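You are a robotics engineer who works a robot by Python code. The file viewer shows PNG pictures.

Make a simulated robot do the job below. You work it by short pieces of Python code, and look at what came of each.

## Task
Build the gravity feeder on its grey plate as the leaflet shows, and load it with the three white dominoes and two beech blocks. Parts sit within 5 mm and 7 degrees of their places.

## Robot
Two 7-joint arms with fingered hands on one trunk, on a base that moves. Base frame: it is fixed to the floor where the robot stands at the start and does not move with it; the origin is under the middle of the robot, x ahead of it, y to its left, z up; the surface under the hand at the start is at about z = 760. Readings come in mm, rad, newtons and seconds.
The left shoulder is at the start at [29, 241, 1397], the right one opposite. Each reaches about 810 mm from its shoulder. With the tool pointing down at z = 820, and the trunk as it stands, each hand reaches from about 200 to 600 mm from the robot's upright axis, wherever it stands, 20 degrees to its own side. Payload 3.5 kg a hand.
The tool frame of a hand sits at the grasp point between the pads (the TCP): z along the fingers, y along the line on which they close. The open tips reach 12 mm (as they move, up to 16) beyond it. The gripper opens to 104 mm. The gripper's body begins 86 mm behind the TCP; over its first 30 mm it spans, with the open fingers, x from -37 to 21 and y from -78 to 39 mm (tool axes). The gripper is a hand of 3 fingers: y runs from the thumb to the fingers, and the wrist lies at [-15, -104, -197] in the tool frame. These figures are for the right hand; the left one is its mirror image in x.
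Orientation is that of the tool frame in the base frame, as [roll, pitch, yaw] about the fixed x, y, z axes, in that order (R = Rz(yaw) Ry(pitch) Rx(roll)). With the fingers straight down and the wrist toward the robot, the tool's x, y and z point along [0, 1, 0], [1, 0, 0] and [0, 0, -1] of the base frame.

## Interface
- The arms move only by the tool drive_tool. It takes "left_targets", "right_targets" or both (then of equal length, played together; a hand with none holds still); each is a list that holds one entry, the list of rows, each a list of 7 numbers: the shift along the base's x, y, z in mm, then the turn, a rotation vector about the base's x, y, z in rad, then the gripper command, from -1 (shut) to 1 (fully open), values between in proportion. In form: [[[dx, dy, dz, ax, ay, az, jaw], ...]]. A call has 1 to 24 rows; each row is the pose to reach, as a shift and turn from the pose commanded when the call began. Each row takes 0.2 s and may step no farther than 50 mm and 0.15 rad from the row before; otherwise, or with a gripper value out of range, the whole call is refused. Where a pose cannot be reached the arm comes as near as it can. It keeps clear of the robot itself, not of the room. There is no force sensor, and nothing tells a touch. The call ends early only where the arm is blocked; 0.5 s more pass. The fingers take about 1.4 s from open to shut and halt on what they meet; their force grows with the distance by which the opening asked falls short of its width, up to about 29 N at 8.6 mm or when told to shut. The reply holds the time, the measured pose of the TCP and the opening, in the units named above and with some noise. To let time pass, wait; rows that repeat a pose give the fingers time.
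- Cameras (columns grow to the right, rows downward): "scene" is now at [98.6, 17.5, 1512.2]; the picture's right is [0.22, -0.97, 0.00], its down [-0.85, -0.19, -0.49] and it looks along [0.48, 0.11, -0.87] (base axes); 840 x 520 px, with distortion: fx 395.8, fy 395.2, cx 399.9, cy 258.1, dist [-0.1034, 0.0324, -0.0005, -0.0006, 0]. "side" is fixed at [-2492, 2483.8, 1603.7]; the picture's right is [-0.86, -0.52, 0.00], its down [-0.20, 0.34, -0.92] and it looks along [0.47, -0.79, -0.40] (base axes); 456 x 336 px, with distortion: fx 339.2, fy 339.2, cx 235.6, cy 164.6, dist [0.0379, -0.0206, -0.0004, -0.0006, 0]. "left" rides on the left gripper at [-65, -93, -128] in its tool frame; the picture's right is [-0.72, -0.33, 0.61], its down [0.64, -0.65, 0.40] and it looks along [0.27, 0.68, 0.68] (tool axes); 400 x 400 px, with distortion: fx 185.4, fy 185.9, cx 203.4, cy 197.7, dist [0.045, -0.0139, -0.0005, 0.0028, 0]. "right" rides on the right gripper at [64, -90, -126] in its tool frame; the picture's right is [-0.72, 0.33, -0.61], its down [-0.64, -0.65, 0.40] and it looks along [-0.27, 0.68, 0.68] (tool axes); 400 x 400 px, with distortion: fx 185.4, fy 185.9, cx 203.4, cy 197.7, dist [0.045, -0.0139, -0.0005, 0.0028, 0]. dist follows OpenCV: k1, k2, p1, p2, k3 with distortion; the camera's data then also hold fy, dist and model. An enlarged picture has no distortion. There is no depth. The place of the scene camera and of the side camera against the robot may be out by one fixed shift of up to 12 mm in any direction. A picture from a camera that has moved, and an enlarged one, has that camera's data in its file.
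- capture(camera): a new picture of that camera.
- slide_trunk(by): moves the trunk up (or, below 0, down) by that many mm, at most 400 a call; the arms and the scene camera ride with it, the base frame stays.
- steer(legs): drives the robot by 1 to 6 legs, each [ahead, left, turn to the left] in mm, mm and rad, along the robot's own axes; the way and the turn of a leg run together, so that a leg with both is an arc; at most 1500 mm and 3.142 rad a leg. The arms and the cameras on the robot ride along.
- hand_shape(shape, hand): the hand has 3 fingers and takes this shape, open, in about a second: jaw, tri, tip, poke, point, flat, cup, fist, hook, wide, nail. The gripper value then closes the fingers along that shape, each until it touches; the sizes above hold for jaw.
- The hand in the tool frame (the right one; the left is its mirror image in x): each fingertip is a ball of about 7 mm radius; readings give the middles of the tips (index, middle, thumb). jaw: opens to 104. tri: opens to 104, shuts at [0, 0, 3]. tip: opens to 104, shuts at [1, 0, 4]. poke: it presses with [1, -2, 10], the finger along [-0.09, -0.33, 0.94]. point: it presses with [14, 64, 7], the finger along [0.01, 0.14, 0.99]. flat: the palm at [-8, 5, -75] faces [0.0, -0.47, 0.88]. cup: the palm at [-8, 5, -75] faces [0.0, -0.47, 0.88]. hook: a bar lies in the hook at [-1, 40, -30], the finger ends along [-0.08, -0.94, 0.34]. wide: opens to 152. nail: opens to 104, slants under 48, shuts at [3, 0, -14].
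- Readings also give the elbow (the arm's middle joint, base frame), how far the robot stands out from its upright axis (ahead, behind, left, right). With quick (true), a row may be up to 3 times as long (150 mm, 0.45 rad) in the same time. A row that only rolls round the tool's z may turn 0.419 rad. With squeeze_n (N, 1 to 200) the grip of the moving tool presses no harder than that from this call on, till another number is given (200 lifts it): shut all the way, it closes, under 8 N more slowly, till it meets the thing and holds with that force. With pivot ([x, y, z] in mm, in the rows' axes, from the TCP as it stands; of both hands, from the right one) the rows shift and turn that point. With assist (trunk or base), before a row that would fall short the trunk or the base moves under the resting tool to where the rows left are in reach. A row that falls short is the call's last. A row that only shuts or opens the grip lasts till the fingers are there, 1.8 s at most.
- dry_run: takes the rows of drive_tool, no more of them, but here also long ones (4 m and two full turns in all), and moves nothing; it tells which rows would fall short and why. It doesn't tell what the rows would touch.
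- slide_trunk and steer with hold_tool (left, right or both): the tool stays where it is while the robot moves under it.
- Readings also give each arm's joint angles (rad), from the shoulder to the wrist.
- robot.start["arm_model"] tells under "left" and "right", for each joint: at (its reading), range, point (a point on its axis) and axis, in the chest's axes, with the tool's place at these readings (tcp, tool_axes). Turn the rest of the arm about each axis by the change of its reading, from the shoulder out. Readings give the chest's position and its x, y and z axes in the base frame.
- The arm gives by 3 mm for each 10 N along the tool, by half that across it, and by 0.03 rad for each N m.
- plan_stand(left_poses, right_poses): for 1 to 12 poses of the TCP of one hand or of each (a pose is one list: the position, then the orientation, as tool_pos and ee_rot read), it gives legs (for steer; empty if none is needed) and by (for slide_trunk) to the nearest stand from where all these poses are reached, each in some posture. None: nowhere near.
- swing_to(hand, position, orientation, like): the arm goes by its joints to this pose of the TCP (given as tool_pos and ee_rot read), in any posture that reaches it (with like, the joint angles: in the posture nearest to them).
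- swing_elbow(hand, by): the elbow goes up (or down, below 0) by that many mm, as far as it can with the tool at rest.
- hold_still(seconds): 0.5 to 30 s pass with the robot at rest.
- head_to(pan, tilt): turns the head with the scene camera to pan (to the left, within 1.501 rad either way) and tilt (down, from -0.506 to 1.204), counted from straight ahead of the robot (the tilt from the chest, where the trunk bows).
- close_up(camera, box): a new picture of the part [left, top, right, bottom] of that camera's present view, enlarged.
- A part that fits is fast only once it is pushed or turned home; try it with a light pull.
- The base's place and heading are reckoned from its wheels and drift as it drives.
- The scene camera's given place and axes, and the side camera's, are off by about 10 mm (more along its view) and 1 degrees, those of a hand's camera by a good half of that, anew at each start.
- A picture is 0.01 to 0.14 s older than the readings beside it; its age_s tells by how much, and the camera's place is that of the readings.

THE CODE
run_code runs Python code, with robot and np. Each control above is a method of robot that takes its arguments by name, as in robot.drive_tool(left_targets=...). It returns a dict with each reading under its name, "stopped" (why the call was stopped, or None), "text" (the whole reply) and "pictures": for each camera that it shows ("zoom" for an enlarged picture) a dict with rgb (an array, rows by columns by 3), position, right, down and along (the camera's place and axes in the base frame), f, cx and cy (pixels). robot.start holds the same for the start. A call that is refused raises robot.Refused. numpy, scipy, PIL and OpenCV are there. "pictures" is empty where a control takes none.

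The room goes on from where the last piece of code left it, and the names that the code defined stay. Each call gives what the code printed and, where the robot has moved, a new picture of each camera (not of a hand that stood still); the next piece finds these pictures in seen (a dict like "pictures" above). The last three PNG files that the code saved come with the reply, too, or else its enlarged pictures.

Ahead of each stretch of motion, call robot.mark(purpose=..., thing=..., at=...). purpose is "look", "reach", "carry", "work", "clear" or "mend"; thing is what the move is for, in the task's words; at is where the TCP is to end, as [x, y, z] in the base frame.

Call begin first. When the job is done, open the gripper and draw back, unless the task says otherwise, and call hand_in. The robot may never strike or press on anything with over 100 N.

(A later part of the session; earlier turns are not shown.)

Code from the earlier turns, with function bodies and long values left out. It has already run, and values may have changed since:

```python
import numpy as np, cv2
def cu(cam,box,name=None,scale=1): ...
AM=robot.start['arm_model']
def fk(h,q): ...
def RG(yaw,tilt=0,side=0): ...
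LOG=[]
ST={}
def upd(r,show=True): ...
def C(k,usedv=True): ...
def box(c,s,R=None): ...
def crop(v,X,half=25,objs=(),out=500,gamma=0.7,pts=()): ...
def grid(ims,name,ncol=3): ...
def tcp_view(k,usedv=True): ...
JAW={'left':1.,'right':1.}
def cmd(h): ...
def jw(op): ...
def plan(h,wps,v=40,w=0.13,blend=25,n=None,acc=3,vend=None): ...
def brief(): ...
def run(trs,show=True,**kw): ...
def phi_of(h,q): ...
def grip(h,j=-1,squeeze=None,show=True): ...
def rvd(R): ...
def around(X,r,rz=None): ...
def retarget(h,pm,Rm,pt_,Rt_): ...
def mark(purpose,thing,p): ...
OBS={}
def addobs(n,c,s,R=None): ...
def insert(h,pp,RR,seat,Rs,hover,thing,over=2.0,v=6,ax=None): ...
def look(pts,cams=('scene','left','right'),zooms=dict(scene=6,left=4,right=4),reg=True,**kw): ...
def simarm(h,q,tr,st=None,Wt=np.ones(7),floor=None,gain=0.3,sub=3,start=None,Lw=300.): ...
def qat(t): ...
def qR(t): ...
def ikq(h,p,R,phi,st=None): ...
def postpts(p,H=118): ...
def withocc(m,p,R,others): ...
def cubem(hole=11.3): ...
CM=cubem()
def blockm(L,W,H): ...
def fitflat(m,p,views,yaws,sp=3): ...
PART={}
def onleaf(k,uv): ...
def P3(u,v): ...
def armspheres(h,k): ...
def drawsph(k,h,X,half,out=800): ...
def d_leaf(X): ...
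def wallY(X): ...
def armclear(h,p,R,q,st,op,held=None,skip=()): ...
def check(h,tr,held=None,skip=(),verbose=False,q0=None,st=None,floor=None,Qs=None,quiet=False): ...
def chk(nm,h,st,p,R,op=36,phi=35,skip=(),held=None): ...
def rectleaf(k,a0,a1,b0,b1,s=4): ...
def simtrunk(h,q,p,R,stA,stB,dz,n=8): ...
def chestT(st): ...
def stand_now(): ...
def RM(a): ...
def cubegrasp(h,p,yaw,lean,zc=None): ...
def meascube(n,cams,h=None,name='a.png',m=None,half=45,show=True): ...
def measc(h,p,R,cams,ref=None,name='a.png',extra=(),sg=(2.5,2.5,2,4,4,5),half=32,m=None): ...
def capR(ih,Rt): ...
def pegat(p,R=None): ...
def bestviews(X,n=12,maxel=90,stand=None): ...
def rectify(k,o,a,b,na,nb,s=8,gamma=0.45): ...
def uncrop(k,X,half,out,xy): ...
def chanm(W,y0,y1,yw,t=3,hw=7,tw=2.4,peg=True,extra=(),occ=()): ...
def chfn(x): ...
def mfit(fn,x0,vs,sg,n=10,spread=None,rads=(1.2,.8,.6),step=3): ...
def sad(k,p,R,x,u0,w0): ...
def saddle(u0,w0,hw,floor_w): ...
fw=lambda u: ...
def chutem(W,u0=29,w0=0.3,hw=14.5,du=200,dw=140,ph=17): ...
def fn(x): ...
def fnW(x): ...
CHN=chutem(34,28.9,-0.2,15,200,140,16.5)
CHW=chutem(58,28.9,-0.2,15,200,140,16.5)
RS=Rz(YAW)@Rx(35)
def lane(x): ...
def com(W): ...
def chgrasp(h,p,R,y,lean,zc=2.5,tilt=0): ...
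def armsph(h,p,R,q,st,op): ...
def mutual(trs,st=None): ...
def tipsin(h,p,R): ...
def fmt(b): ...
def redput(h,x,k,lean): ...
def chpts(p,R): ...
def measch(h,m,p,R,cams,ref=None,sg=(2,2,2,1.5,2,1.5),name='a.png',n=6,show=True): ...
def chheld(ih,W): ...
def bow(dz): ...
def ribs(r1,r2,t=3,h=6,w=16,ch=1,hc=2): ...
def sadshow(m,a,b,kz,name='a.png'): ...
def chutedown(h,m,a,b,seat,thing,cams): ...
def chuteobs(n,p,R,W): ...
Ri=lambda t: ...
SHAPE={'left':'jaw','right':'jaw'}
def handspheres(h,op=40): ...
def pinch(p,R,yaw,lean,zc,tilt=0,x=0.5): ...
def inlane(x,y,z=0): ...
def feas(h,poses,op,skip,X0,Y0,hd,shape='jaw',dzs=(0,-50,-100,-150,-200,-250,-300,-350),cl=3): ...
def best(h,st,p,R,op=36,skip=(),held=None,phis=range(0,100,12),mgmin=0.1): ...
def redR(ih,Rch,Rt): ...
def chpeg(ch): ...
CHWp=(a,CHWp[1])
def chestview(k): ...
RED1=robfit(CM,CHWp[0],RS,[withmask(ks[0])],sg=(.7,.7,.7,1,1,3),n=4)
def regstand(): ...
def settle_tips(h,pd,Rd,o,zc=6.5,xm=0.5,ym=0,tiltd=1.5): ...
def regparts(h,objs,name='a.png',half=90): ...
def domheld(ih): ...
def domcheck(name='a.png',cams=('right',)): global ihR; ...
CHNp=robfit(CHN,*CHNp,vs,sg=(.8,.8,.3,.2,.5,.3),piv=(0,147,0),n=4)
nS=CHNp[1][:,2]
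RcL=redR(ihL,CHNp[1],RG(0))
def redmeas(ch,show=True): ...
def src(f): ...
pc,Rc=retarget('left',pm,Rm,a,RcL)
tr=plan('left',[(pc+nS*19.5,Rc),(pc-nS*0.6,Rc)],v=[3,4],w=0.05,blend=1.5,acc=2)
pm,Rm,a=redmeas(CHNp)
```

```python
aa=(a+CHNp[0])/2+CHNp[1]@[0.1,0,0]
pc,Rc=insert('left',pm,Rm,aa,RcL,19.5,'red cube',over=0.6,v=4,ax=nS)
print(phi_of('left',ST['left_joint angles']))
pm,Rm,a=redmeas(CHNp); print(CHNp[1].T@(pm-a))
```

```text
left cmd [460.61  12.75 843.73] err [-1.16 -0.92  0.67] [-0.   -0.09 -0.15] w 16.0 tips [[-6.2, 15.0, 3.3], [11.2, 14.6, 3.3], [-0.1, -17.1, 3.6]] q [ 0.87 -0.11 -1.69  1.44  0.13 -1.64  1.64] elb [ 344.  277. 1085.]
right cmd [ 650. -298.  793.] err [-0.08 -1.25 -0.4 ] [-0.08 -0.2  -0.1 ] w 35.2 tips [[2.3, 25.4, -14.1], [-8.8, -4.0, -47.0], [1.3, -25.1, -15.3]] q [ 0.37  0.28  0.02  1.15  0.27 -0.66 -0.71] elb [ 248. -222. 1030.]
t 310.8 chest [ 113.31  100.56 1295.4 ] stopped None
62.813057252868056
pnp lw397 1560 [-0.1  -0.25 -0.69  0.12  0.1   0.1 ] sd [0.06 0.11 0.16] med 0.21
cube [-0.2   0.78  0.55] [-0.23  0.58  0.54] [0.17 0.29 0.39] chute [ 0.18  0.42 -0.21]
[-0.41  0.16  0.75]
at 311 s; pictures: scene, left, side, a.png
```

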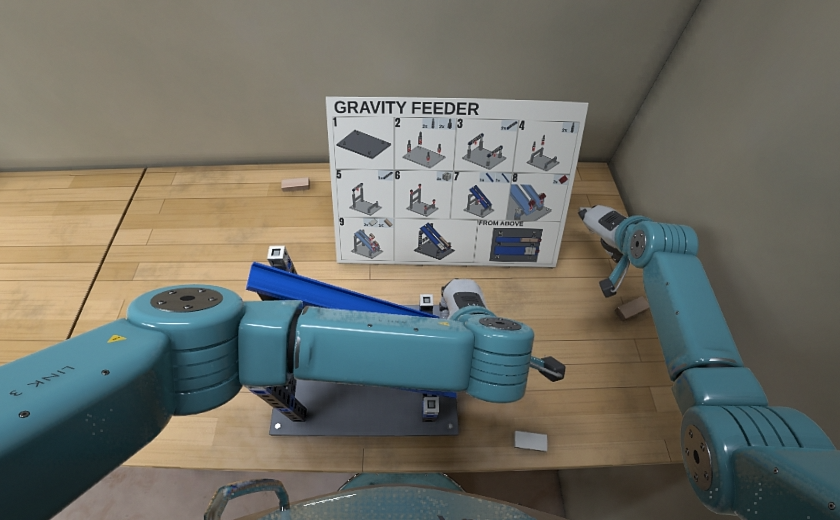

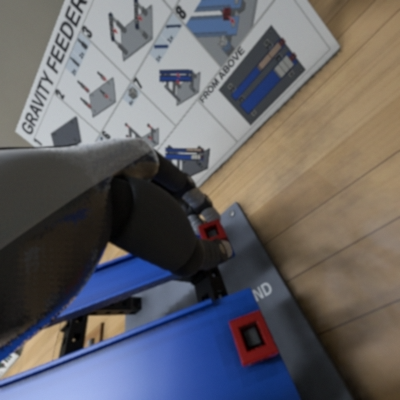

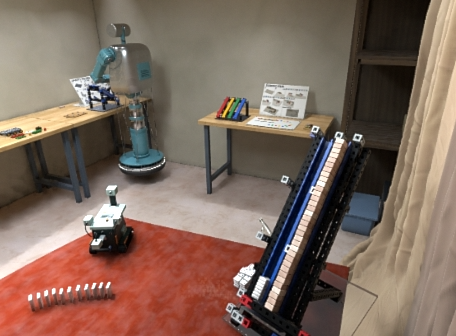

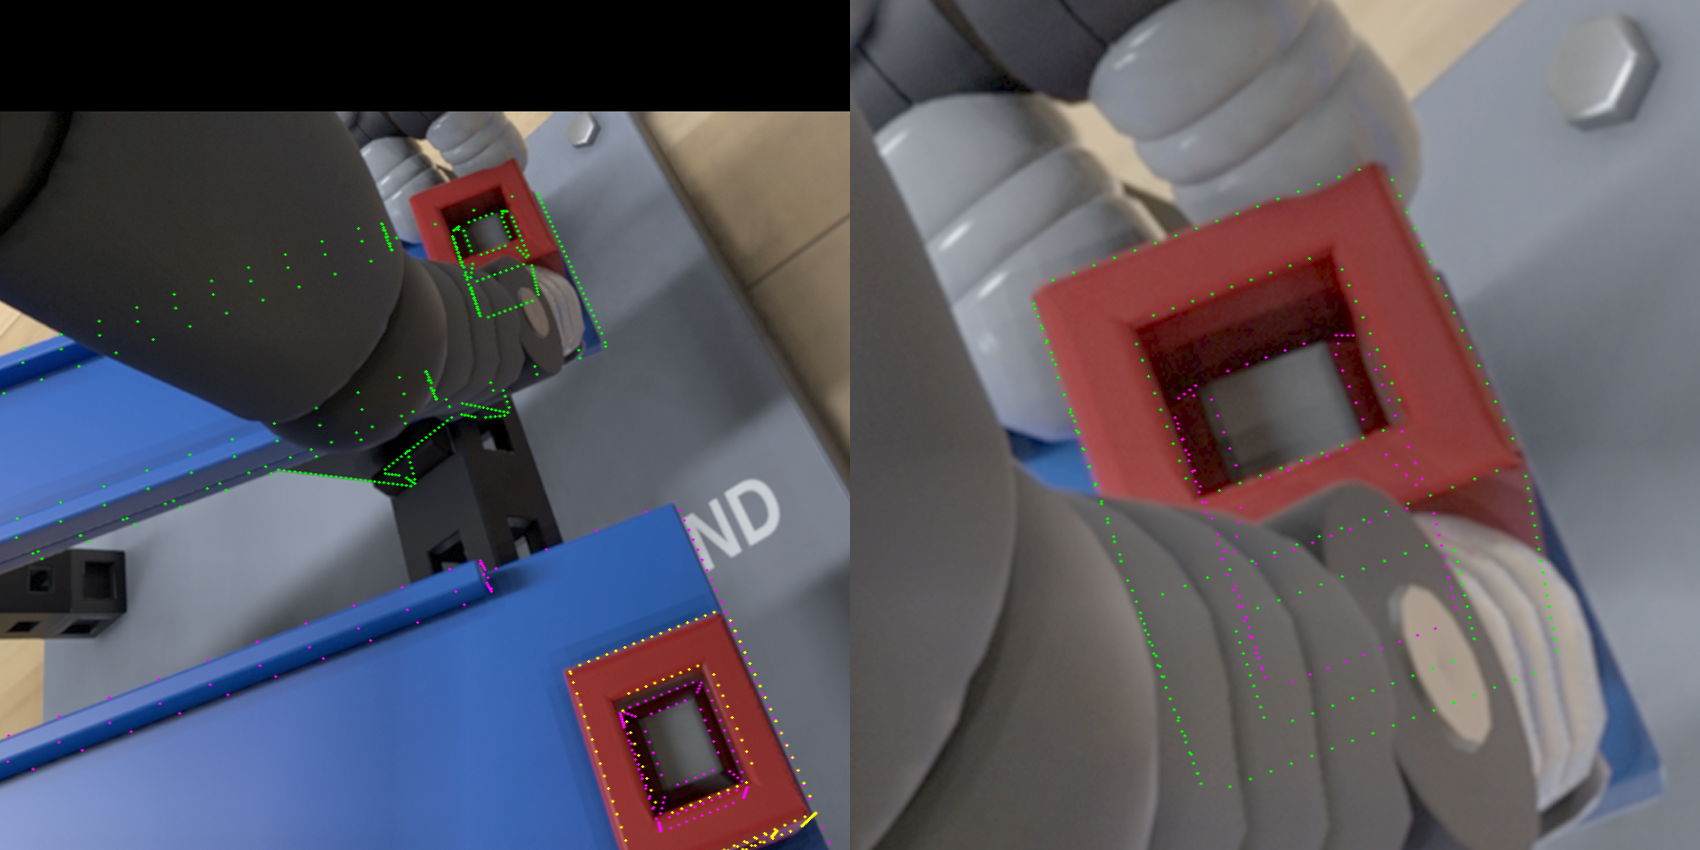

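```python
print('RED1 in chute',CHWp[1].T@(RED1[0]-CHWp[0]))
print('CHN vs lane',RS.T@(CHNp[0]-lane(36)),rvd(RS.T@CHNp[1]),'CHW',RS.T@(CHWp[0]-lane(-36)),rvd(RS.T@CHWp[1]))
print(lane(36),lane(-36))
print(len(LOG))
for r in LOG[-40:]:
    print(r['time_s'],np.round(r['left_tool_pos']),r['left_gripper_width'],np.round(r['right_tool_pos']),r['right_gripper_width'],r['stopped'])
print(cmd('left')[1].round(2), RS.T@cmd('left')[1])
```

```text
RED1 in chute [ 0.16 -0.6   0.04]
CHN vs lane [-0.06  0.33 -0.6 ] [0.11 0.34 0.37] CHW [-1.16  0.4  -0.59] [0.   0.34 0.01]
[459.54  21.73 829.48] [387.54  22.15 829.48]
131
204.3 [634. 495. 854.] 50.5 [331.  97. 872.] 14.7 None
205.9 [634. 495. 855.] 50.5 [332.  96. 845.] 17.1 None
207.3 [634. 495. 855.] 50.5 [332.  95. 845.] 34.6 None
209.4 [651. 496. 800.] 50.3 [404.  32. 884.] 75.7 None
210.8 [651. 496. 800.] 50.3 [ 452. -134.  849.] 76.8 None
213.0 [651. 496. 801.] 29.2 [ 452. -134.  850.] 76.8 None
215.8 [559. 483. 850.] 29.2 [ 452. -134.  850.] 76.8 None
218.8 [ 557.  483. 1013.] 29.2 [ 452. -134.  849.] 76.8 None
223.8 [441. 194. 944.] 29.3 [ 452. -134.  850.] 76.8 None
225.3 [442. 195. 927.] 29.7 [ 453. -133.  850.] 76.8 None
226.4 [442. 195. 919.] 29.8 [ 453. -133.  850.] 76.8 None
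227.8 [442. 195. 916.] 49.2 [ 453. -133.  850.] 76.8 None
232.5 [408. 415. 852.] 36.5 [ 452. -133.  800.] 74.8 None
234.8 [408. 415. 852.] 36.5 [ 454. -133.  801.] 52.7 None
237.7 [408. 415. 852.] 36.5 [419. -50. 908.] 52.7 None
241.1 [408. 415. 852.] 36.5 [370. 190. 946.] 52.2 None
242.4 [408. 415. 852.] 36.5 [369. 190. 930.] 52.2 None
243.5 [408. 415. 852.] 36.5 [369. 191. 920.] 52.2 None
246.1 [412. 403. 778.] 34.9 [404.  71. 948.] 42.1 None
248.2 [412. 403. 778.] 34.1 [ 632. -191.  860.] 41.1 None
250.4 [412. 402. 778.] 13.5 [ 632. -191.  860.] 41.1 None
253.7 [ 384.  316. 1053.] 14.1 [ 632. -191.  860.] 41.1 None
256.8 [385.  48. 864.] 14.1 [ 632. -191.  860.] 41.1 None
258.9 [383.  62. 844.] 14.6 [ 632. -191.  860.] 41.1 None
260.5 [384.  63. 844.] 34.5 [ 632. -191.  860.] 41.1 None
265.8 [560. 420. 889.] 32.4 [ 632. -191.  860.] 41.1 None
267.2 [645. 400. 890.] 32.4 [ 716. -211.  860.] 41.1 None
268.1 [645. 400. 890.] 32.4 [ 716. -211.  860.] 91.5 None
271.8 [644. 400. 890.] 32.4 [ 715. -211.  862.] 91.4 None
290.6 [725. 370. 777.] 32.6 [ 860. -228.  790.] 38.0 None
292.5 [726. 370. 778.] 15.7 [ 865. -226.  772.] 38.2 None
294.8 [726. 370. 778.] 14.6 [ 865. -227.  773.] 21.1 None
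296.1 [722. 372. 807.] 16.9 [ 864. -228.  793.] 21.1 None
298.8 [590. 412. 868.] 16.9 [ 682. -214.  792.] 0.2 None
302.2 [ 592.  413. 1062.] 16.7 [ 682. -214.  792.] 0.2 None
303.1 [ 591.  412. 1062.] 16.7 [ 682. -214.  792.] 93.5 None
306.0 [455.  61. 911.] 16.6 [ 682. -214.  792.] 98.0 None
307.9 [457.  56. 863.] 16.0 [ 683. -214.  793.] 36.5 None
308.9 [457.  55. 862.] 16.0 [ 683. -214.  793.] 35.2 None
310.8 [454.  70. 844.] 16.0 [ 683. -215.  793.] 35.2 None
[[-0.03  1.    0.04]
 [ 0.99  0.03  0.12]
 [ 0.11  0.04 -0.99]] [[-0.04  1.    0.04]
 [ 0.88  0.05 -0.47]
 [-0.48  0.01 -0.88]]
at 311 s; pictures: none, as the robot has not moved
```

```python
for r in LOG[:-40]:
    print(r['time_s'],np.round(r['left_tool_pos'],1),r['left_gripper_width'],np.round(r['right_tool_pos'],1),r['right_gripper_width'],r['stopped'])
```

```text
0.0 [ 378.6  281.9 1041.6] 103.8 [ 492.6  -21.9 1094.5] 103.7 None
1.6 [ 335.5  455.6 1042.4] 103.8 [ 483.1  168.1 1095.1] 103.7 None
6.7 [ 335.7  455.1 1042.6] 103.8 [ 462.7  -72.2 1109.3] 103.7 None
8.8 [441.1 597.8 918.6] 53.2 [ 462.8  -72.2 1109.3] 103.7 None
12.7 [440.7 597.9 919. ] 45.5 [463.6 -70.6 900.9] 103.7 None
13.9 [440.8 597.7 918.1] 45.5 [463.9 -71.  900.1] 103.7 None
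15.5 [440.5 598.5 831.6] 40.5 [463.9 -71.1 900. ] 103.7 None
17.0 [440.7 598.5 831.9] 14.8 [463.9 -71.  899.9] 103.7 None
20.9 [472.8 309.6 855.5] 11.5 [464.  -71.1 899.9] 103.7 None
22.5 [472.  309.5 832.1] 11.6 [463.5 -71.2 900. ] 103.7 None
23.1 [472.3 309.2 831.7] 11.7 [462.4 -72.  900.5] 103.7 None
24.1 [470.5 312.  833.4] 11.2 [462.5 -71.1 900.8] 103.7 None
24.6 [472.8 311.4 836.7] 11.2 [462.5 -71.1 900.8] 103.7 None
26.4 [472.9 309.9 831.6] 12.2 [462.3 -71.8 900.6] 103.7 None
27.3 [472.5 311.4 835.6] 11.1 [462.  -70.5 900.7] 103.7 None
27.9 [472.1 310.8 832. ] 11.2 [462.  -70.6 900.5] 103.7 None
29.4 [471.3 311.4 832.3] 42.3 [462.  -70.5 900.5] 103.7 None
32.5 [449.2 538.7 832.6] 42.3 [462.1 -70.5 900.5] 103.7 None
34.2 [449.1 538.8 832.3] 17.0 [462.  -70.4 900.4] 103.7 None
38.6 [308.8 290.5 854.8] 15.4 [462.  -70.5 900.4] 103.7 None
40.4 [308.3 291.  832.3] 14.9 [461.9 -70.5 900.4] 103.7 None
42.0 [308.9 291.3 833.4] 40.9 [462.  -70.5 900.4] 103.7 None
46.6 [372.3 589.9 791.5] 41.1 [462.  -70.4 900.4] 103.7 None
48.1 [372.2 590.1 792. ] 16.6 [462.  -70.4 900.4] 103.7 None
52.7 [490.9 112.2 818. ] 15.4 [462.  -70.5 900.4] 103.7 None
54.2 [489.7 113.9 793.3] 15.5 [461.9 -70.7 900.5] 103.7 None
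55.6 [490.1 113.8 790.9] 40.5 [462.  -70.5 900.4] 103.7 None
60.1 [378.3 531.3 790.3] 41.1 [462.  -70.5 900.4] 103.7 None
61.6 [378.5 531.2 790.6] 15.2 [462.  -70.4 900.3] 103.7 None
66.5 [332.5  92.7 818.6] 13.7 [462.  -70.5 900.3] 103.7 None
68.0 [332.5  93.6 792.6] 13.7 [461.9 -70.4 900.5] 103.7 None
69.6 [331.8  93.3 792.4] 38.7 [462.  -70.5 900.4] 103.7 None
73.3 [381.3 474.3 932.3] 38.7 [ 548.  -104.7  775. ] 42.0 None
75.2 [381.3 474.2 932.3] 38.7 [ 548.  -104.8  775.3] 14.7 None
76.7 [381.3 474.2 932.3] 38.7 [ 548.  -104.8  775.4] 44.7 None
78.5 [381.3 474.1 932.3] 38.7 [542.9 -21.7 775. ] 31.5 None
80.0 [381.3 474.2 932.3] 38.7 [543.  -22.  774.9] 15.4 None
84.2 [381.4 474.2 932.3] 38.7 [390.6 305.4 909.2] 17.0 None
85.8 [381.4 474.2 932.3] 38.7 [391.  304.7 891.9] 14.8 None
87.4 [381.2 474.1 932.4] 38.7 [390.7 305.4 864.8] 15.3 None
88.9 [381.3 474.2 932.3] 38.7 [389.6 304.9 862.7] 36.8 None
90.1 [381.3 474.2 932.2] 38.7 [393.  294.6 926.1] 36.9 None
92.9 [381.3 474.3 932. ] 38.7 [ 382.9 -217.7  875.5] 36.9 None
94.5 [381.4 474.3 932.1] 38.7 [ 382.4 -216.9  775.6] 32.5 None
96.0 [381.4 474.3 932. ] 38.7 [ 382.5 -217.   775.6] 13.7 None
99.9 [381.5 474.3 932. ] 38.7 [410.2 109.6 869.8] 12.5 None
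101.2 [381.4 474.2 932. ] 38.7 [413.2 105.5 854. ] 13.7 None
103.0 [381.3 474.3 932.2] 38.7 [412.7 107.3 825.1] 11.9 None
104.6 [381.4 474.3 932.1] 38.7 [413.7 105.3 824.4] 40.3 None
106.2 [382.6 472.7 831. ] 35.0 [437.6  44.4 905.9] 40.2 None
107.7 [382.6 472.5 831.2] 15.5 [437.4  44.6 905.7] 40.2 None
110.4 [308.6 291.7 956.1] 14.4 [437.5  44.6 905.7] 40.2 None
112.0 [308.5 292.6 933.5] 14.5 [437.4  44.5 905.7] 40.2 None
113.6 [307.9 292.6 930.7] 39.5 [437.5  44.6 905.7] 40.2 None
116.4 [451.3 479.9 832.2] 36.2 [437.5  44.6 905.7] 40.2 None
117.7 [451.3 480.  832.5] 16.1 [437.5  44.6 905.6] 40.2 None
120.2 [469.  311.2 956.9] 14.5 [437.5  44.6 905.7] 40.2 None
121.8 [467.2 310.2 932.4] 16.0 [437.4  44.6 905.7] 40.2 None
123.3 [467.1 310.2 931.9] 40.9 [437.5  44.6 905.7] 40.2 None
125.3 [389.5 352.4 945.1] 41.2 [437.5  44.5 905.6] 40.2 None
127.8 [258.  530.  879.7] 41.2 [437.5  46.1 905.7] 40.2 None
129.3 [257.6 530.1 825.9] 41.2 [436.5  44.4 906.8] 40.2 None
132.0 [257.8 530.  825.4] 41.2 [ 642.4 -250.6  857.7] 40.1 None
134.4 [256.6 531.1 825. ] 41.2 [ 695.2 -255.3  776.6] 32.2 None
135.7 [256.6 531.1 825. ] 41.2 [ 694.9 -255.3  776.4] 16.9 None
140.6 [256.7 531.1 824.9] 41.2 [477.9 -11.9 943.1] 14.3 None
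144.7 [256.6 531.2 825.1] 41.2 [ 423.2  309.7 1014.1] 14.3 None
146.5 [256.9 531.2 824.8] 41.2 [424.2 308.1 996.6] 14.4 None
148.2 [256.7 531.1 825. ] 41.2 [424.1 306.9 966.3] 14.6 None
149.7 [256.7 531.2 825. ] 41.2 [424.4 307.5 966.1] 35.8 None
152.2 [257.2 526.8 774.3] 37.0 [411.3 173.2 999.8] 36.2 None
154.7 [257.2 526.8 774.4] 37.0 [ 609.5 -190.5  854.9] 36.2 None
156.7 [257.2 526.7 774.6] 15.4 [ 650.4 -184.4  776. ] 30.2 None
161.0 [ 306.8  291.  1010.9] 15.0 [ 648.7 -186.6  775.7] 14.6 None
162.8 [305.3 290.5 983.8] 15.3 [ 648.7 -186.6  775.8] 14.6 None
164.3 [306.7 291.7 982.8] 35.4 [ 648.7 -186.5  775.7] 14.7 None
167.6 [492.7 463.2 925.6] 42.9 [502.8  41.7 935.3] 15.3 None
170.5 [633.7 494.9 854.3] 50.5 [ 465.1  312.8 1010.6] 14.8 None
172.2 [633.7 494.8 854.3] 50.5 [467.3 310.  985.1] 14.8 None
173.6 [633.7 494.9 854.2] 50.5 [467.2 310.4 985.2] 33.7 None
176.4 [633.6 494.8 854.2] 50.5 [427.9 115.  990.1] 34.2 None
178.8 [633.6 494.9 854.2] 50.5 [ 635.9 -228.1  863.9] 34.2 None
181.3 [633.7 494.9 854.2] 50.5 [ 763.7 -200.8  778.5] 31.5 None
182.8 [633.7 494.9 854.2] 50.5 [ 763.3 -201.6  779.5] 15.4 None
188.1 [633.7 494.8 854.2] 50.5 [496.5 114.3 873.3] 15.3 None
189.8 [633.6 494.8 854.4] 50.5 [495.5 114.3 848. ] 15.3 None
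191.4 [633.7 494.9 854.2] 50.5 [495.8 114.  847.5] 34.5 None
193.6 [633.6 494.9 854.2] 50.5 [497.7  13.7 880.3] 35.7 None
195.3 [633.6 495.  854.4] 50.5 [ 637.8 -209.4  844.8] 35.7 None
197.5 [633.7 494.9 854.5] 50.5 [ 713.5 -200.1  775.1] 33.2 None
198.8 [633.6 494.9 854.5] 50.5 [ 713.4 -200.2  775.4] 16.9 None
at 311 s; pictures: none, as the robot has not moved
```

```python
RED2=(CHNp[0].copy(),CHNp[1]@RS.T@RcL)
addobs('redN',CHNp[0]+CHNp[1]@[0,0,10],(20,20,20),CHNp[1])
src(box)
print(OBS['redW'],OBS['redN'])
pL,RL=cmd('left'); pb2,yb2=PART['be2']
Rb=RG(yb2,0,-8)
wp=[(pL+nS*30,RL,jw(33)),((425,70,975),RL),((480,255,1070),RG(3,0,0)),((570,345,1005),Rb),((690,325,890),Rb,jw(40))]
tr=plan('left',wp,v=[8,35,45,45,45],blend=[10,50,60,60])
for fl in (None,):
    check('left',tr,verbose=True,skip=('redN','N_p'))
```

```text
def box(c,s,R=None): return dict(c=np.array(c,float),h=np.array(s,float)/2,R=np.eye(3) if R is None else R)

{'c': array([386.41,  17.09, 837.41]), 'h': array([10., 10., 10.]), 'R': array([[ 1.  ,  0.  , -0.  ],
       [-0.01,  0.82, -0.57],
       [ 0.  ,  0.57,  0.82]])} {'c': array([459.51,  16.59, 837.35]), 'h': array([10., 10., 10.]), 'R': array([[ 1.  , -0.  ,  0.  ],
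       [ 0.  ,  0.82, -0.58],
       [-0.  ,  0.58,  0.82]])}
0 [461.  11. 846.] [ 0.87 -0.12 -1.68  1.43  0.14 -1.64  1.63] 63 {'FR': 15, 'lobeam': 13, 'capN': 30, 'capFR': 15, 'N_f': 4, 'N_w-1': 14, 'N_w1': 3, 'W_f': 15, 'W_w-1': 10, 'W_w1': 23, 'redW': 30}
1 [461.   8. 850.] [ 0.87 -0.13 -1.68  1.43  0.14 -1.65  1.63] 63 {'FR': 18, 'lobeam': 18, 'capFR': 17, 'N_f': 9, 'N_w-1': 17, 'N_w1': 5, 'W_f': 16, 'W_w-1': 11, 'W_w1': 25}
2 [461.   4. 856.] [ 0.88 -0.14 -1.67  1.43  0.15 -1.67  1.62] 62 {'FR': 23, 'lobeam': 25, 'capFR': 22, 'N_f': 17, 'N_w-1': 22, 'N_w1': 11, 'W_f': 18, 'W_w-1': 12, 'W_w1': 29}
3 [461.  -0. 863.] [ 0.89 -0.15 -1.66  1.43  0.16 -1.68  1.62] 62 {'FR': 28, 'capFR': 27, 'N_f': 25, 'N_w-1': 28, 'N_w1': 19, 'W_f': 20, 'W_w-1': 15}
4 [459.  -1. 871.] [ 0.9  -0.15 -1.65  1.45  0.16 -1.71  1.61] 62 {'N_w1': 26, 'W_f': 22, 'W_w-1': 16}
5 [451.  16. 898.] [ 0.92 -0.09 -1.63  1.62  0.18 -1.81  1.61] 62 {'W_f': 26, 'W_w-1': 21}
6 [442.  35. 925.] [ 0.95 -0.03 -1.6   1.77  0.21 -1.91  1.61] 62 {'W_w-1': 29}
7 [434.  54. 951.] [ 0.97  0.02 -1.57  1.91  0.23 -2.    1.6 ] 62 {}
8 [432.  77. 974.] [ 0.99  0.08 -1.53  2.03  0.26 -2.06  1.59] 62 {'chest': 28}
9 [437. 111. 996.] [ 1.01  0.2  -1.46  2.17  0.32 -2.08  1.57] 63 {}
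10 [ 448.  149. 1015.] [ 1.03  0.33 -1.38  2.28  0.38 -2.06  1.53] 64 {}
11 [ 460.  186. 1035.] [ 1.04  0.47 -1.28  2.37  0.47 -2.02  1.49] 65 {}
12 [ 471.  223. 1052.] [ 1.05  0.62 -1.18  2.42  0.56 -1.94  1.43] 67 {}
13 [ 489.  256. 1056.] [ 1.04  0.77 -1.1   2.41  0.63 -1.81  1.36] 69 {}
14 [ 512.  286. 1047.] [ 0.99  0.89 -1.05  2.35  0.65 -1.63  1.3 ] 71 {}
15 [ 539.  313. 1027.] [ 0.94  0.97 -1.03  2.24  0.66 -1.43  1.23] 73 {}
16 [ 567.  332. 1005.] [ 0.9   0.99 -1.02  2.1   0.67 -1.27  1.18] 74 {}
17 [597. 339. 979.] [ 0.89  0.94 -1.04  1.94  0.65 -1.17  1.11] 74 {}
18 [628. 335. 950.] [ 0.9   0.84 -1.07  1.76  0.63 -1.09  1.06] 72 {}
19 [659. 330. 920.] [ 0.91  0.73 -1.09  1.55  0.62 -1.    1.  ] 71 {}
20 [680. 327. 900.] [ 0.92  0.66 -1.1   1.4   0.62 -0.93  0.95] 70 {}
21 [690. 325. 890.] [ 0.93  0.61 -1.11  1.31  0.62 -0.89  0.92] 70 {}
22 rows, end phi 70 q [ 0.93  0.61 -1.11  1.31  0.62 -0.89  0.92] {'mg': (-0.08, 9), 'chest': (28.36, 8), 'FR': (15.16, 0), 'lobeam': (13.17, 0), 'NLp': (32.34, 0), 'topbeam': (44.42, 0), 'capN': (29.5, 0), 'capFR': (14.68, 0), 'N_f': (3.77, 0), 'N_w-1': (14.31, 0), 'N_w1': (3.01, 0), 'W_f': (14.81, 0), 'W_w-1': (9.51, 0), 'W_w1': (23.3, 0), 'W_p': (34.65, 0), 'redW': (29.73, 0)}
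at 311 s; pictures: none, as the robot has not moved
```

```python
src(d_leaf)
for x1,t1,x2,t2 in ((450,0,490,0),(455,10,490,12),(460,12,500,15),(440,15,490,15)):
    wp=[(pL+nS*30,RL,jw(33)),((x1,70,965),RG(0,t1,5)),((x2,245,1060),RG(3,t2,0)),((580,345,1005),RG(yb2,t2/2,-6)),((690,325,890),Rb,jw(40))]
    tr=plan('left',wp,v=[8,35,45,45,45],blend=[10,50,60,60])
    check('left',tr[4:],skip=('redN','N_p'),q0=simarm('left',ST['left_joint angles'],tr[:4])[-1])
    Qs=np.array([ikq('left',p,R,52) if ikq('left',p,R,52) is not None else np.zeros(7) for p,R,j in tr[4:]])
    check('left',tr[4:],skip=('redN','N_p'),Qs=Qs)
```

```text
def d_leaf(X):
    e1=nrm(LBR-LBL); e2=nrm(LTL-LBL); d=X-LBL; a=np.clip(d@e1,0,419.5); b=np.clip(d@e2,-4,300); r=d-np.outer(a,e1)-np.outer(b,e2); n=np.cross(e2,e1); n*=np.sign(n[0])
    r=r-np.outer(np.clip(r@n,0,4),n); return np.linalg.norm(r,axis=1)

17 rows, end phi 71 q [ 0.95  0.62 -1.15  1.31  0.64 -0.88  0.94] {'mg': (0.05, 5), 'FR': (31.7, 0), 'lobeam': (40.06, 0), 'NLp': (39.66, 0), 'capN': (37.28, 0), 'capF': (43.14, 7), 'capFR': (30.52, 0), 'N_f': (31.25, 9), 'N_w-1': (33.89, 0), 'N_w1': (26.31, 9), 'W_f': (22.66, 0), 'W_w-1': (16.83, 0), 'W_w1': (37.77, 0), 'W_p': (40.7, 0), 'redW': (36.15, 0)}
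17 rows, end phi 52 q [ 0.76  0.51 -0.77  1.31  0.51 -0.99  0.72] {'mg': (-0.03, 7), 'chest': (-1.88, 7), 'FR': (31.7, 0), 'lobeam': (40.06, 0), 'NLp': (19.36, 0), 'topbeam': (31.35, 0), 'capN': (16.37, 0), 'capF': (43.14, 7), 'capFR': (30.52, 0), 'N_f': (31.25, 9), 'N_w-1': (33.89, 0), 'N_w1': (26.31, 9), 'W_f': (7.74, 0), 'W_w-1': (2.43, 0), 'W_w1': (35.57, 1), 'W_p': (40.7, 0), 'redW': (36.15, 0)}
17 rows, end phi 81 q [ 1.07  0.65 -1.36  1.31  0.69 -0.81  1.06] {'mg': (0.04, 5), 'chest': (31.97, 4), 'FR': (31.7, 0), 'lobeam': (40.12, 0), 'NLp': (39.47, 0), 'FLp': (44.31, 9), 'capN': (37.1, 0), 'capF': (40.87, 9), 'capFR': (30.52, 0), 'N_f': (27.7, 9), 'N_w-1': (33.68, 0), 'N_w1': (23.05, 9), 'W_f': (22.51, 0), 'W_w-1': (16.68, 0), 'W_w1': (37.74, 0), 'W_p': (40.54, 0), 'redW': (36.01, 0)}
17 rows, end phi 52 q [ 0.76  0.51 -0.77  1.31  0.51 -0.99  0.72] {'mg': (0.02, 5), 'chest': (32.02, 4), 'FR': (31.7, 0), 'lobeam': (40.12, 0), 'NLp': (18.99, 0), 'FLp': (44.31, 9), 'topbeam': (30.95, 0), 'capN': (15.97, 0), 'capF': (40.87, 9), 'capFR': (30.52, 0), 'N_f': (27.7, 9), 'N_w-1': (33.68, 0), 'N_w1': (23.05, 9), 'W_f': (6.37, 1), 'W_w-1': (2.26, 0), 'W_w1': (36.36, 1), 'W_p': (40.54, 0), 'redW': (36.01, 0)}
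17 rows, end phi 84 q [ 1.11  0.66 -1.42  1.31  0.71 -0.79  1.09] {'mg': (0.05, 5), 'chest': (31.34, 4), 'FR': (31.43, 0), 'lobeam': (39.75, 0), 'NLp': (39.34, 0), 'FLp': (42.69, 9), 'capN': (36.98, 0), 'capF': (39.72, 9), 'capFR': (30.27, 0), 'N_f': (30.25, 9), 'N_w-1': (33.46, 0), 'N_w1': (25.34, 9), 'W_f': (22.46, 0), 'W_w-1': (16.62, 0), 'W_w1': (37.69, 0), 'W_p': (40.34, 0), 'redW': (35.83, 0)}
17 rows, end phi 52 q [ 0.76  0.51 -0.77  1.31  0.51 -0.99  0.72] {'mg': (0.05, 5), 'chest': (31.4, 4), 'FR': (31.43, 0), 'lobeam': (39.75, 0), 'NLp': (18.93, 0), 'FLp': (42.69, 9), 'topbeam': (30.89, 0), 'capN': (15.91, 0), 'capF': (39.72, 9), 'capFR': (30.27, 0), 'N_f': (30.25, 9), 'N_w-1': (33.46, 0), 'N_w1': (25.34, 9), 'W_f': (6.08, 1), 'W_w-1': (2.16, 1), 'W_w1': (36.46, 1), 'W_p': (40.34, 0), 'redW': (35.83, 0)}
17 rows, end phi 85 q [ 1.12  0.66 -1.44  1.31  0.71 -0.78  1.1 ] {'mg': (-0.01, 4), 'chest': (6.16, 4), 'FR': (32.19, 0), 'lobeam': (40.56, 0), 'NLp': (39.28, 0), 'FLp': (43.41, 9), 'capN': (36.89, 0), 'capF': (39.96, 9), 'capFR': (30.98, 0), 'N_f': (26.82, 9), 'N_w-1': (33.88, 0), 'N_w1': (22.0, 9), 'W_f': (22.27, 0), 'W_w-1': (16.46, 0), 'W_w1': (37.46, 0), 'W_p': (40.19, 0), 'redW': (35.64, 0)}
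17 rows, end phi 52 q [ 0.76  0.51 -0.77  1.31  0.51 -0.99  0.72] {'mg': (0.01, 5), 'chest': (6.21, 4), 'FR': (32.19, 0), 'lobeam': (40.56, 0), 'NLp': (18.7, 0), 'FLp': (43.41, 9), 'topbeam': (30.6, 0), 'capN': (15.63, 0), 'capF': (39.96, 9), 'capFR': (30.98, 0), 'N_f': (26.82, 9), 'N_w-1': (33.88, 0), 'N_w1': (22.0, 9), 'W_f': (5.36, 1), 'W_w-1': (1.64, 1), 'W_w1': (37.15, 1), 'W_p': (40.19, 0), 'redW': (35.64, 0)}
at 311 s; pictures: none, as the robot has not moved
```

```python
for r in LOG[-22:]:
    print(r['time_s'],np.round(r['left_tool_pos']),r['left_gripper_width'],round(phi_of('left',r['left_joint angles']),1),np.round(r['left_elbow']))
for x1,t1,x2,t2 in ((478,0,515,0),(485,5,520,8)):
    wp=[(pL+nS*30,RL,jw(33)),((x1,60,965),RG(0,t1,5)),((x2,245,1062),RG(3,t2,0)),((595,345,1005),RG(yb2,t2/2,-6)),((690,325,890),Rb,jw(40))]
    tr=plan('left',wp,v=[8,35,45,45,45],blend=[10,50,60,60])
    check('left',tr[4:],skip=('redN','N_p'),q0=simarm('left',ST['left_joint angles'],tr[:4])[-1]); print(check.worst['leaf'])
    Qs=np.array([ikq('left',p,R,55) if ikq('left',p,R,55) is not None else np.zeros(7) for p,R,j in tr[4:]])
    check('left',tr[4:],skip=('redN','N_p'),Qs=Qs)
```

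```text
246.1 [412. 403. 778.] 34.9 59.3 [ 140.  534. 1071.]
248.2 [412. 403. 778.] 34.1 59.2 [ 140.  534. 1071.]
250.4 [412. 402. 778.] 13.5 59.3 [ 140.  534. 1071.]
253.7 [ 384.  316. 1053.] 14.1 62.9 [ 128.  615. 1153.]
256.8 [385.  48. 864.] 14.1 54.6 [ 218.  301. 1091.]
258.9 [383.  62. 844.] 14.6 54.9 [ 212.  308. 1081.]
260.5 [384.  63. 844.] 34.5 54.9 [ 212.  308. 1081.]
265.8 [560. 420. 889.] 32.4 64.8 [ 164.  557. 1112.]
267.2 [645. 400. 890.] 32.4 64.9 [ 244.  539. 1116.]
268.1 [645. 400. 890.] 32.4 64.8 [ 244.  539. 1116.]
271.8 [644. 400. 890.] 32.4 61.6 [283. 605. 979.]
290.6 [725. 370. 777.] 32.6 57.0 [332. 536. 932.]
292.5 [726. 370. 778.] 15.7 57.0 [332. 536. 932.]
294.8 [726. 370. 778.] 14.6 57.0 [332. 536. 932.]
296.1 [722. 372. 807.] 16.9 56.7 [332. 540. 942.]
298.8 [590. 412. 868.] 16.9 67.4 [228. 632. 987.]
302.2 [ 592.  413. 1062.] 16.7 55.4 [ 216.  583. 1142.]
303.1 [ 591.  412. 1062.] 16.7 55.4 [ 216.  583. 1142.]
306.0 [455.  61. 911.] 16.6 70.9 [ 340.  315. 1129.]
307.9 [457.  56. 863.] 16.0 59.2 [ 308.  308. 1087.]
308.9 [457.  55. 862.] 16.0 77.2 [ 340.  304. 1126.]
310.8 [454.  70. 844.] 16.0 62.8 [ 306.  318. 1085.]
17 rows, end phi 71 q [ 0.95  0.62 -1.15  1.31  0.63 -0.88  0.94] {'mg': (0.12, 5), 'FR': (31.18, 0), 'lobeam': (39.45, 0), 'NLp': (39.57, 0), 'capN': (37.25, 0), 'capFR': (30.05, 0), 'N_f': (32.8, 0), 'N_w-1': (33.56, 0), 'N_w1': (26.12, 0), 'W_f': (22.78, 0), 'W_w-1': (16.91, 0), 'W_w1': (38.16, 0), 'W_p': (40.8, 0), 'redW': (36.32, 0)}
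(105.64, 16)
17 rows, end phi 55 q [ 0.79  0.53 -0.83  1.31  0.53 -0.98  0.75] {'mg': (0.06, 6), 'chest': (42.61, 0), 'FR': (31.18, 0), 'lobeam': (39.45, 0), 'NLp': (24.7, 0), 'topbeam': (37.16, 0), 'capN': (22.17, 0), 'capFR': (30.05, 0), 'N_f': (32.8, 0), 'N_w-1': (33.56, 0), 'N_w1': (26.12, 0), 'W_f': (11.11, 0), 'W_w-1': (5.53, 0), 'W_w1': (34.81, 1), 'W_p': (40.8, 0), 'redW': (36.32, 0)}
17 rows, end phi 77 q [ 1.02  0.64 -1.26  1.31  0.67 -0.84  1.  ] {'mg': (0.13, 5), 'FR': (31.07, 0), 'lobeam': (39.35, 0), 'NLp': (39.49, 0), 'capN': (37.17, 0), 'capF': (44.37, 9), 'capFR': (29.96, 0), 'N_f': (32.73, 0), 'N_w-1': (33.41, 0), 'N_w1': (26.09, 0), 'W_f': (22.74, 0), 'W_w-1': (16.86, 0), 'W_w1': (38.17, 0), 'W_p': (40.75, 0), 'redW': (36.27, 0)}
(105.64, 16)
17 rows, end phi 55 q [ 0.79  0.53 -0.83  1.31  0.53 -0.98  0.75] {'mg': (0.08, 6), 'chest': (42.41, 0), 'FR': (31.07, 0), 'lobeam': (39.35, 0), 'NLp': (24.55, 0), 'topbeam': (37.01, 0), 'capN': (22.02, 0), 'capF': (44.37, 9), 'capFR': (29.96, 0), 'N_f': (32.73, 0), 'N_w-1': (33.41, 0), 'N_w1': (26.09, 0), 'W_f': (11.04, 0), 'W_w-1': (5.46, 0), 'W_w1': (34.78, 1), 'W_p': (40.75, 0), 'redW': (36.27, 0)}
at 311 s; pictures: none, as the robot has not moved
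```

```python
mark('clear','red cube',pL+nS*30)
grip('left',jw(33))
wp=[(pL+nS*32,RL,jw(33)),((478,55,965),RG(0,0,5)),((515,245,1062),RG(3,0,0)),((595,345,1005),RG(yb2,0,-6)),((690,325,890),Rb,jw(42))]
tr=plan('left',wp,v=[9,35,45,45,45],blend=[10,50,60,60]); print(len(tr))
mark('reach','beech block',(690,325,890))
run({'left':tr})
```

```text
left cmd [460.61  12.75 843.73] err [ 0.25 -0.19 -1.83] [ 0.06 -0.14 -0.04] w 31.4 tips [[-5.9, 24.3, 3.6], [11.0, 24.7, 3.7], [-0.7, -23.7, 2.7]] q [ 0.87 -0.11 -1.69  1.44  0.13 -1.64  1.64] elb [ 344.  277. 1085.]
right cmd [ 650. -298.  793.] err [ 0.05 -1.07 -0.4 ] [-0.12 -0.1   0.07] w 35.2 tips [[2.3, 25.4, -14.1], [-8.8, -4.0, -47.0], [1.3, -25.1, -15.3]] q [ 0.37  0.28  0.02  1.15  0.27 -0.66 -0.71] elb [ 248. -222. 1030.]
t 312.1 chest [ 113.44  100.74 1295.3 ] stopped None
21
left cmd [690. 325. 890.] err [-0.57  0.68 -1.1 ] [ 0.03  0.04 -0.01] w 39.0 tips [[-6.3, 28.8, 4.1], [10.9, 26.8, 4.0], [0.8, -28.5, 2.8]] q [ 0.89  0.6  -1.02  1.31  0.6  -0.91  0.87] elb [ 339.  490. 1123.]
right cmd [ 650. -298.  793.] err [ 0.06 -0.97 -0.3 ] [ 0.   -0.11 -0.07] w 35.2 tips [[2.3, 25.4, -14.1], [-8.8, -4.0, -47.0], [1.3, -25.1, -15.3]] q [ 0.38  0.28  0.02  1.14  0.27 -0.66 -0.71] elb [ 245. -226. 1026.]
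t 316.8 chest [ 113.24  100.77 1295.9 ] stopped None
at 317 s; pictures: scene, left, side
```

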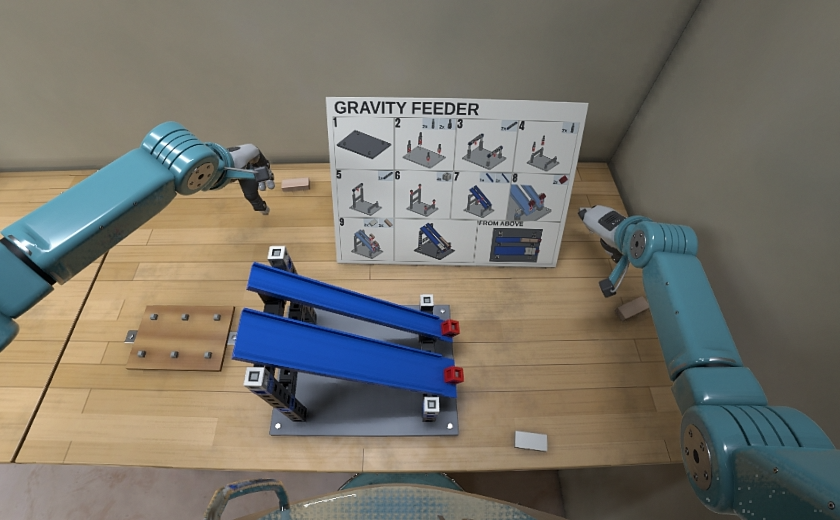

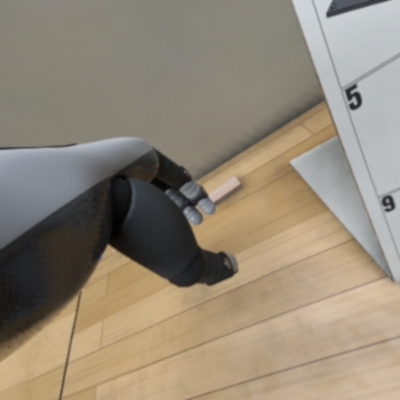

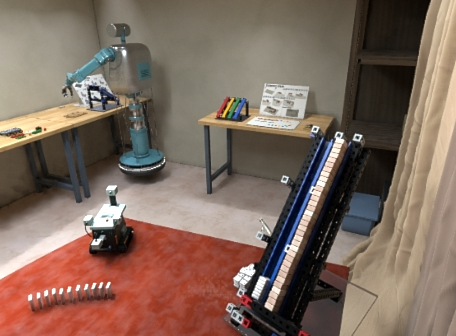

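```python
ks=look([lane(x)+RS@[0,y,0] for x in(-70,70) for y in(-20,310)],('scene',))
v=C(ks[0])
grid([crop(v,lane(0)+RS@[0,30,0],75,[(CHN,*CHNp),(CHW,*CHWp),(CM,*RED1),(CM,*RED2)],850),crop(v,lane(0)+RS@[0,260,0],75,[(CHN,*CHNp),(CHW,*CHWp)],850)],'a.png',2)
p1=cu('scene',[335,214,405,262]); p2=cu('scene',[395,214,475,262]); p3=cu('scene',[475,214,560,266])
grid([cv2.resize(p['rgb'],(840,600)) for p in (p1,p2,p3)],'b.png',2)
```

```text
pnp sw400 1800 [ 0.11  0.05 -0.11 -0.    0.    0.  ] sd [0.21 0.16 0.13] med 0.16
at 317 s; pictures: a.png, b.png
```

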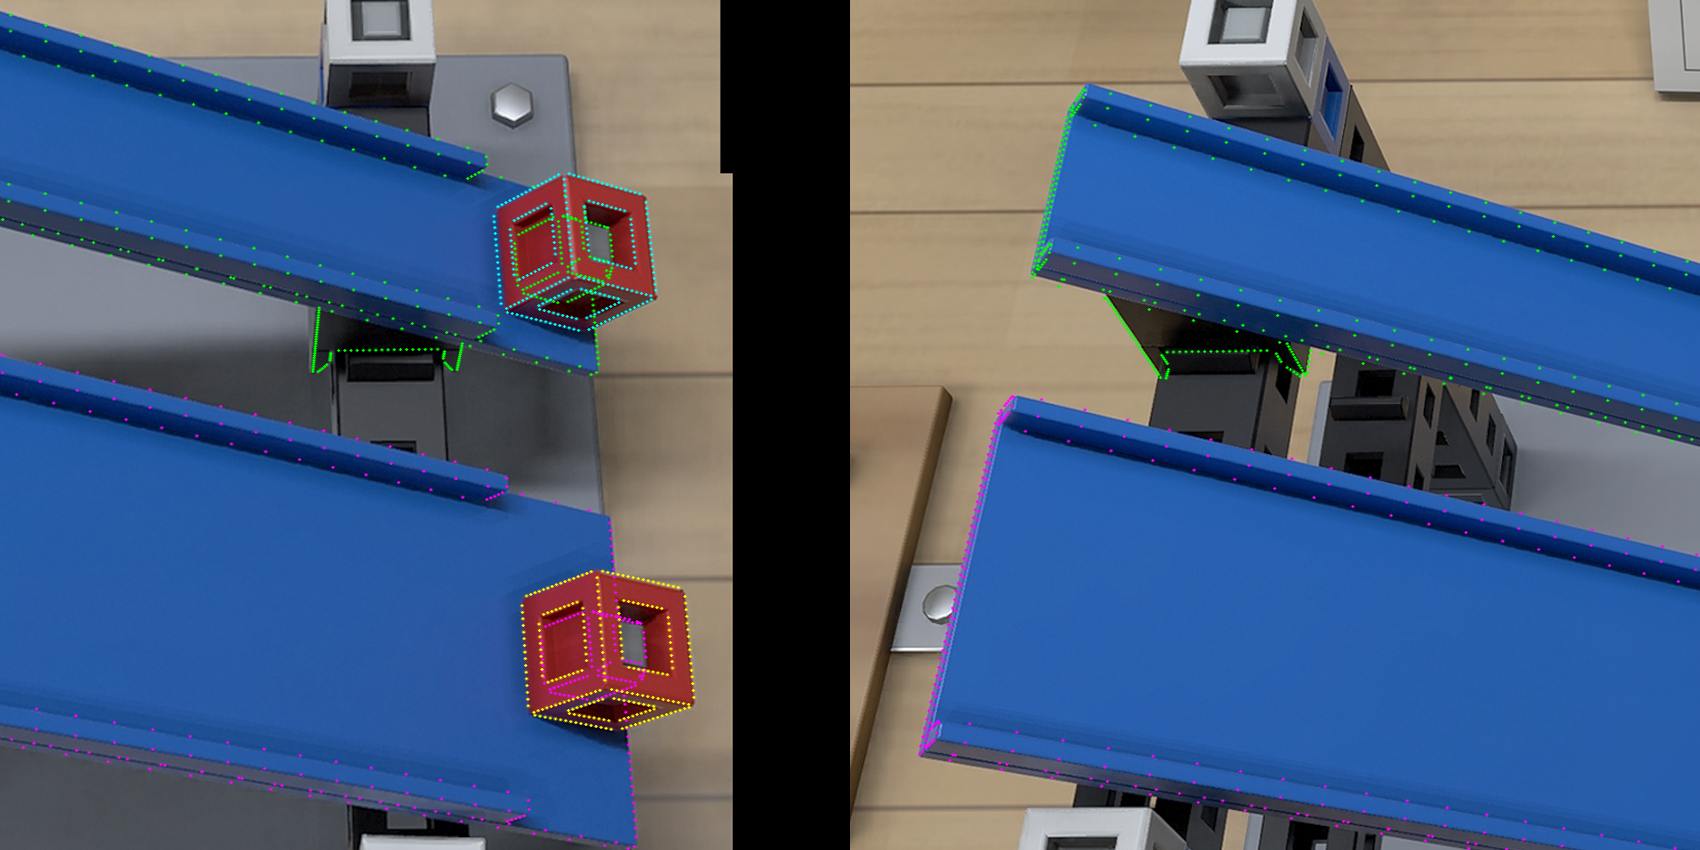

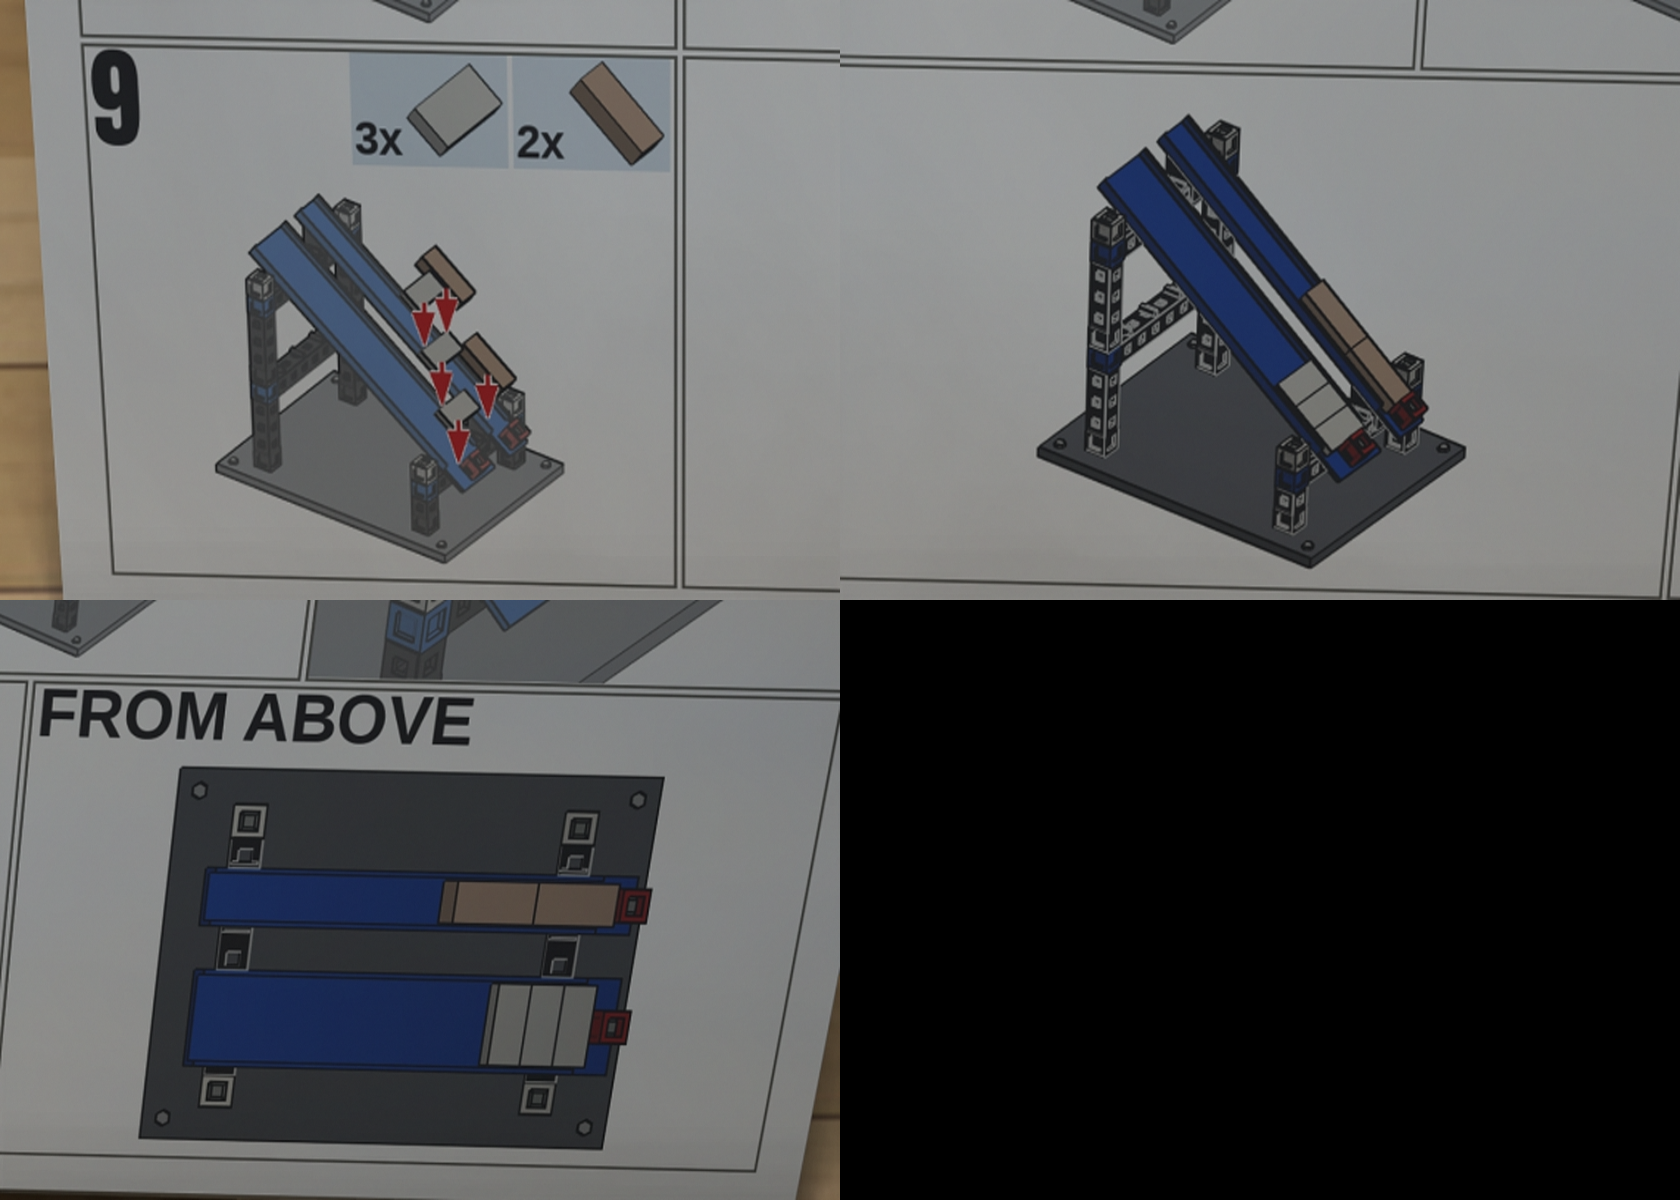

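```python
pR,RR=cmd('right')
k=look(around(pR+RR@[0,0,-15],50),('right',),reg=False)[0]
v=C(k,False); t=tcp_view(k,False)
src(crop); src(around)
im=crop(v,t[0]+t[1]@[0,0,-15],50,[],1000,gamma=0.6)
w=cu('right',[0,0,400,400])
grid([im,cv2.resize(w['rgb'],(1000,1000))],'a.png',2)
```

```text
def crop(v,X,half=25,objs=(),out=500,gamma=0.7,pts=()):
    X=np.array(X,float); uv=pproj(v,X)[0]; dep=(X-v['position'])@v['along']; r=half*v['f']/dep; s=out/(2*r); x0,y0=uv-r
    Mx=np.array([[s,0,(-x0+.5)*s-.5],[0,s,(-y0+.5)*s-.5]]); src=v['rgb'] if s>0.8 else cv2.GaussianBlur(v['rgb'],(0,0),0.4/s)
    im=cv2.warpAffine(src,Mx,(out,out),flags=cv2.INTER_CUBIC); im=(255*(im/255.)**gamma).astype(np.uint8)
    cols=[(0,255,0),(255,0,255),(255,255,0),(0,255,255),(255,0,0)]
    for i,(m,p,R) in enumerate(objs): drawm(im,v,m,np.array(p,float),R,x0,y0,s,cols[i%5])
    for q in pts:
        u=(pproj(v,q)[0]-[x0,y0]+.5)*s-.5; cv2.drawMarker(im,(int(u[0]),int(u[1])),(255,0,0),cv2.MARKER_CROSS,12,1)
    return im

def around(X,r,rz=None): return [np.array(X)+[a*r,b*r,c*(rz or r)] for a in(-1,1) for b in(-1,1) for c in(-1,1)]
at 317 s; pictures: a.png
```

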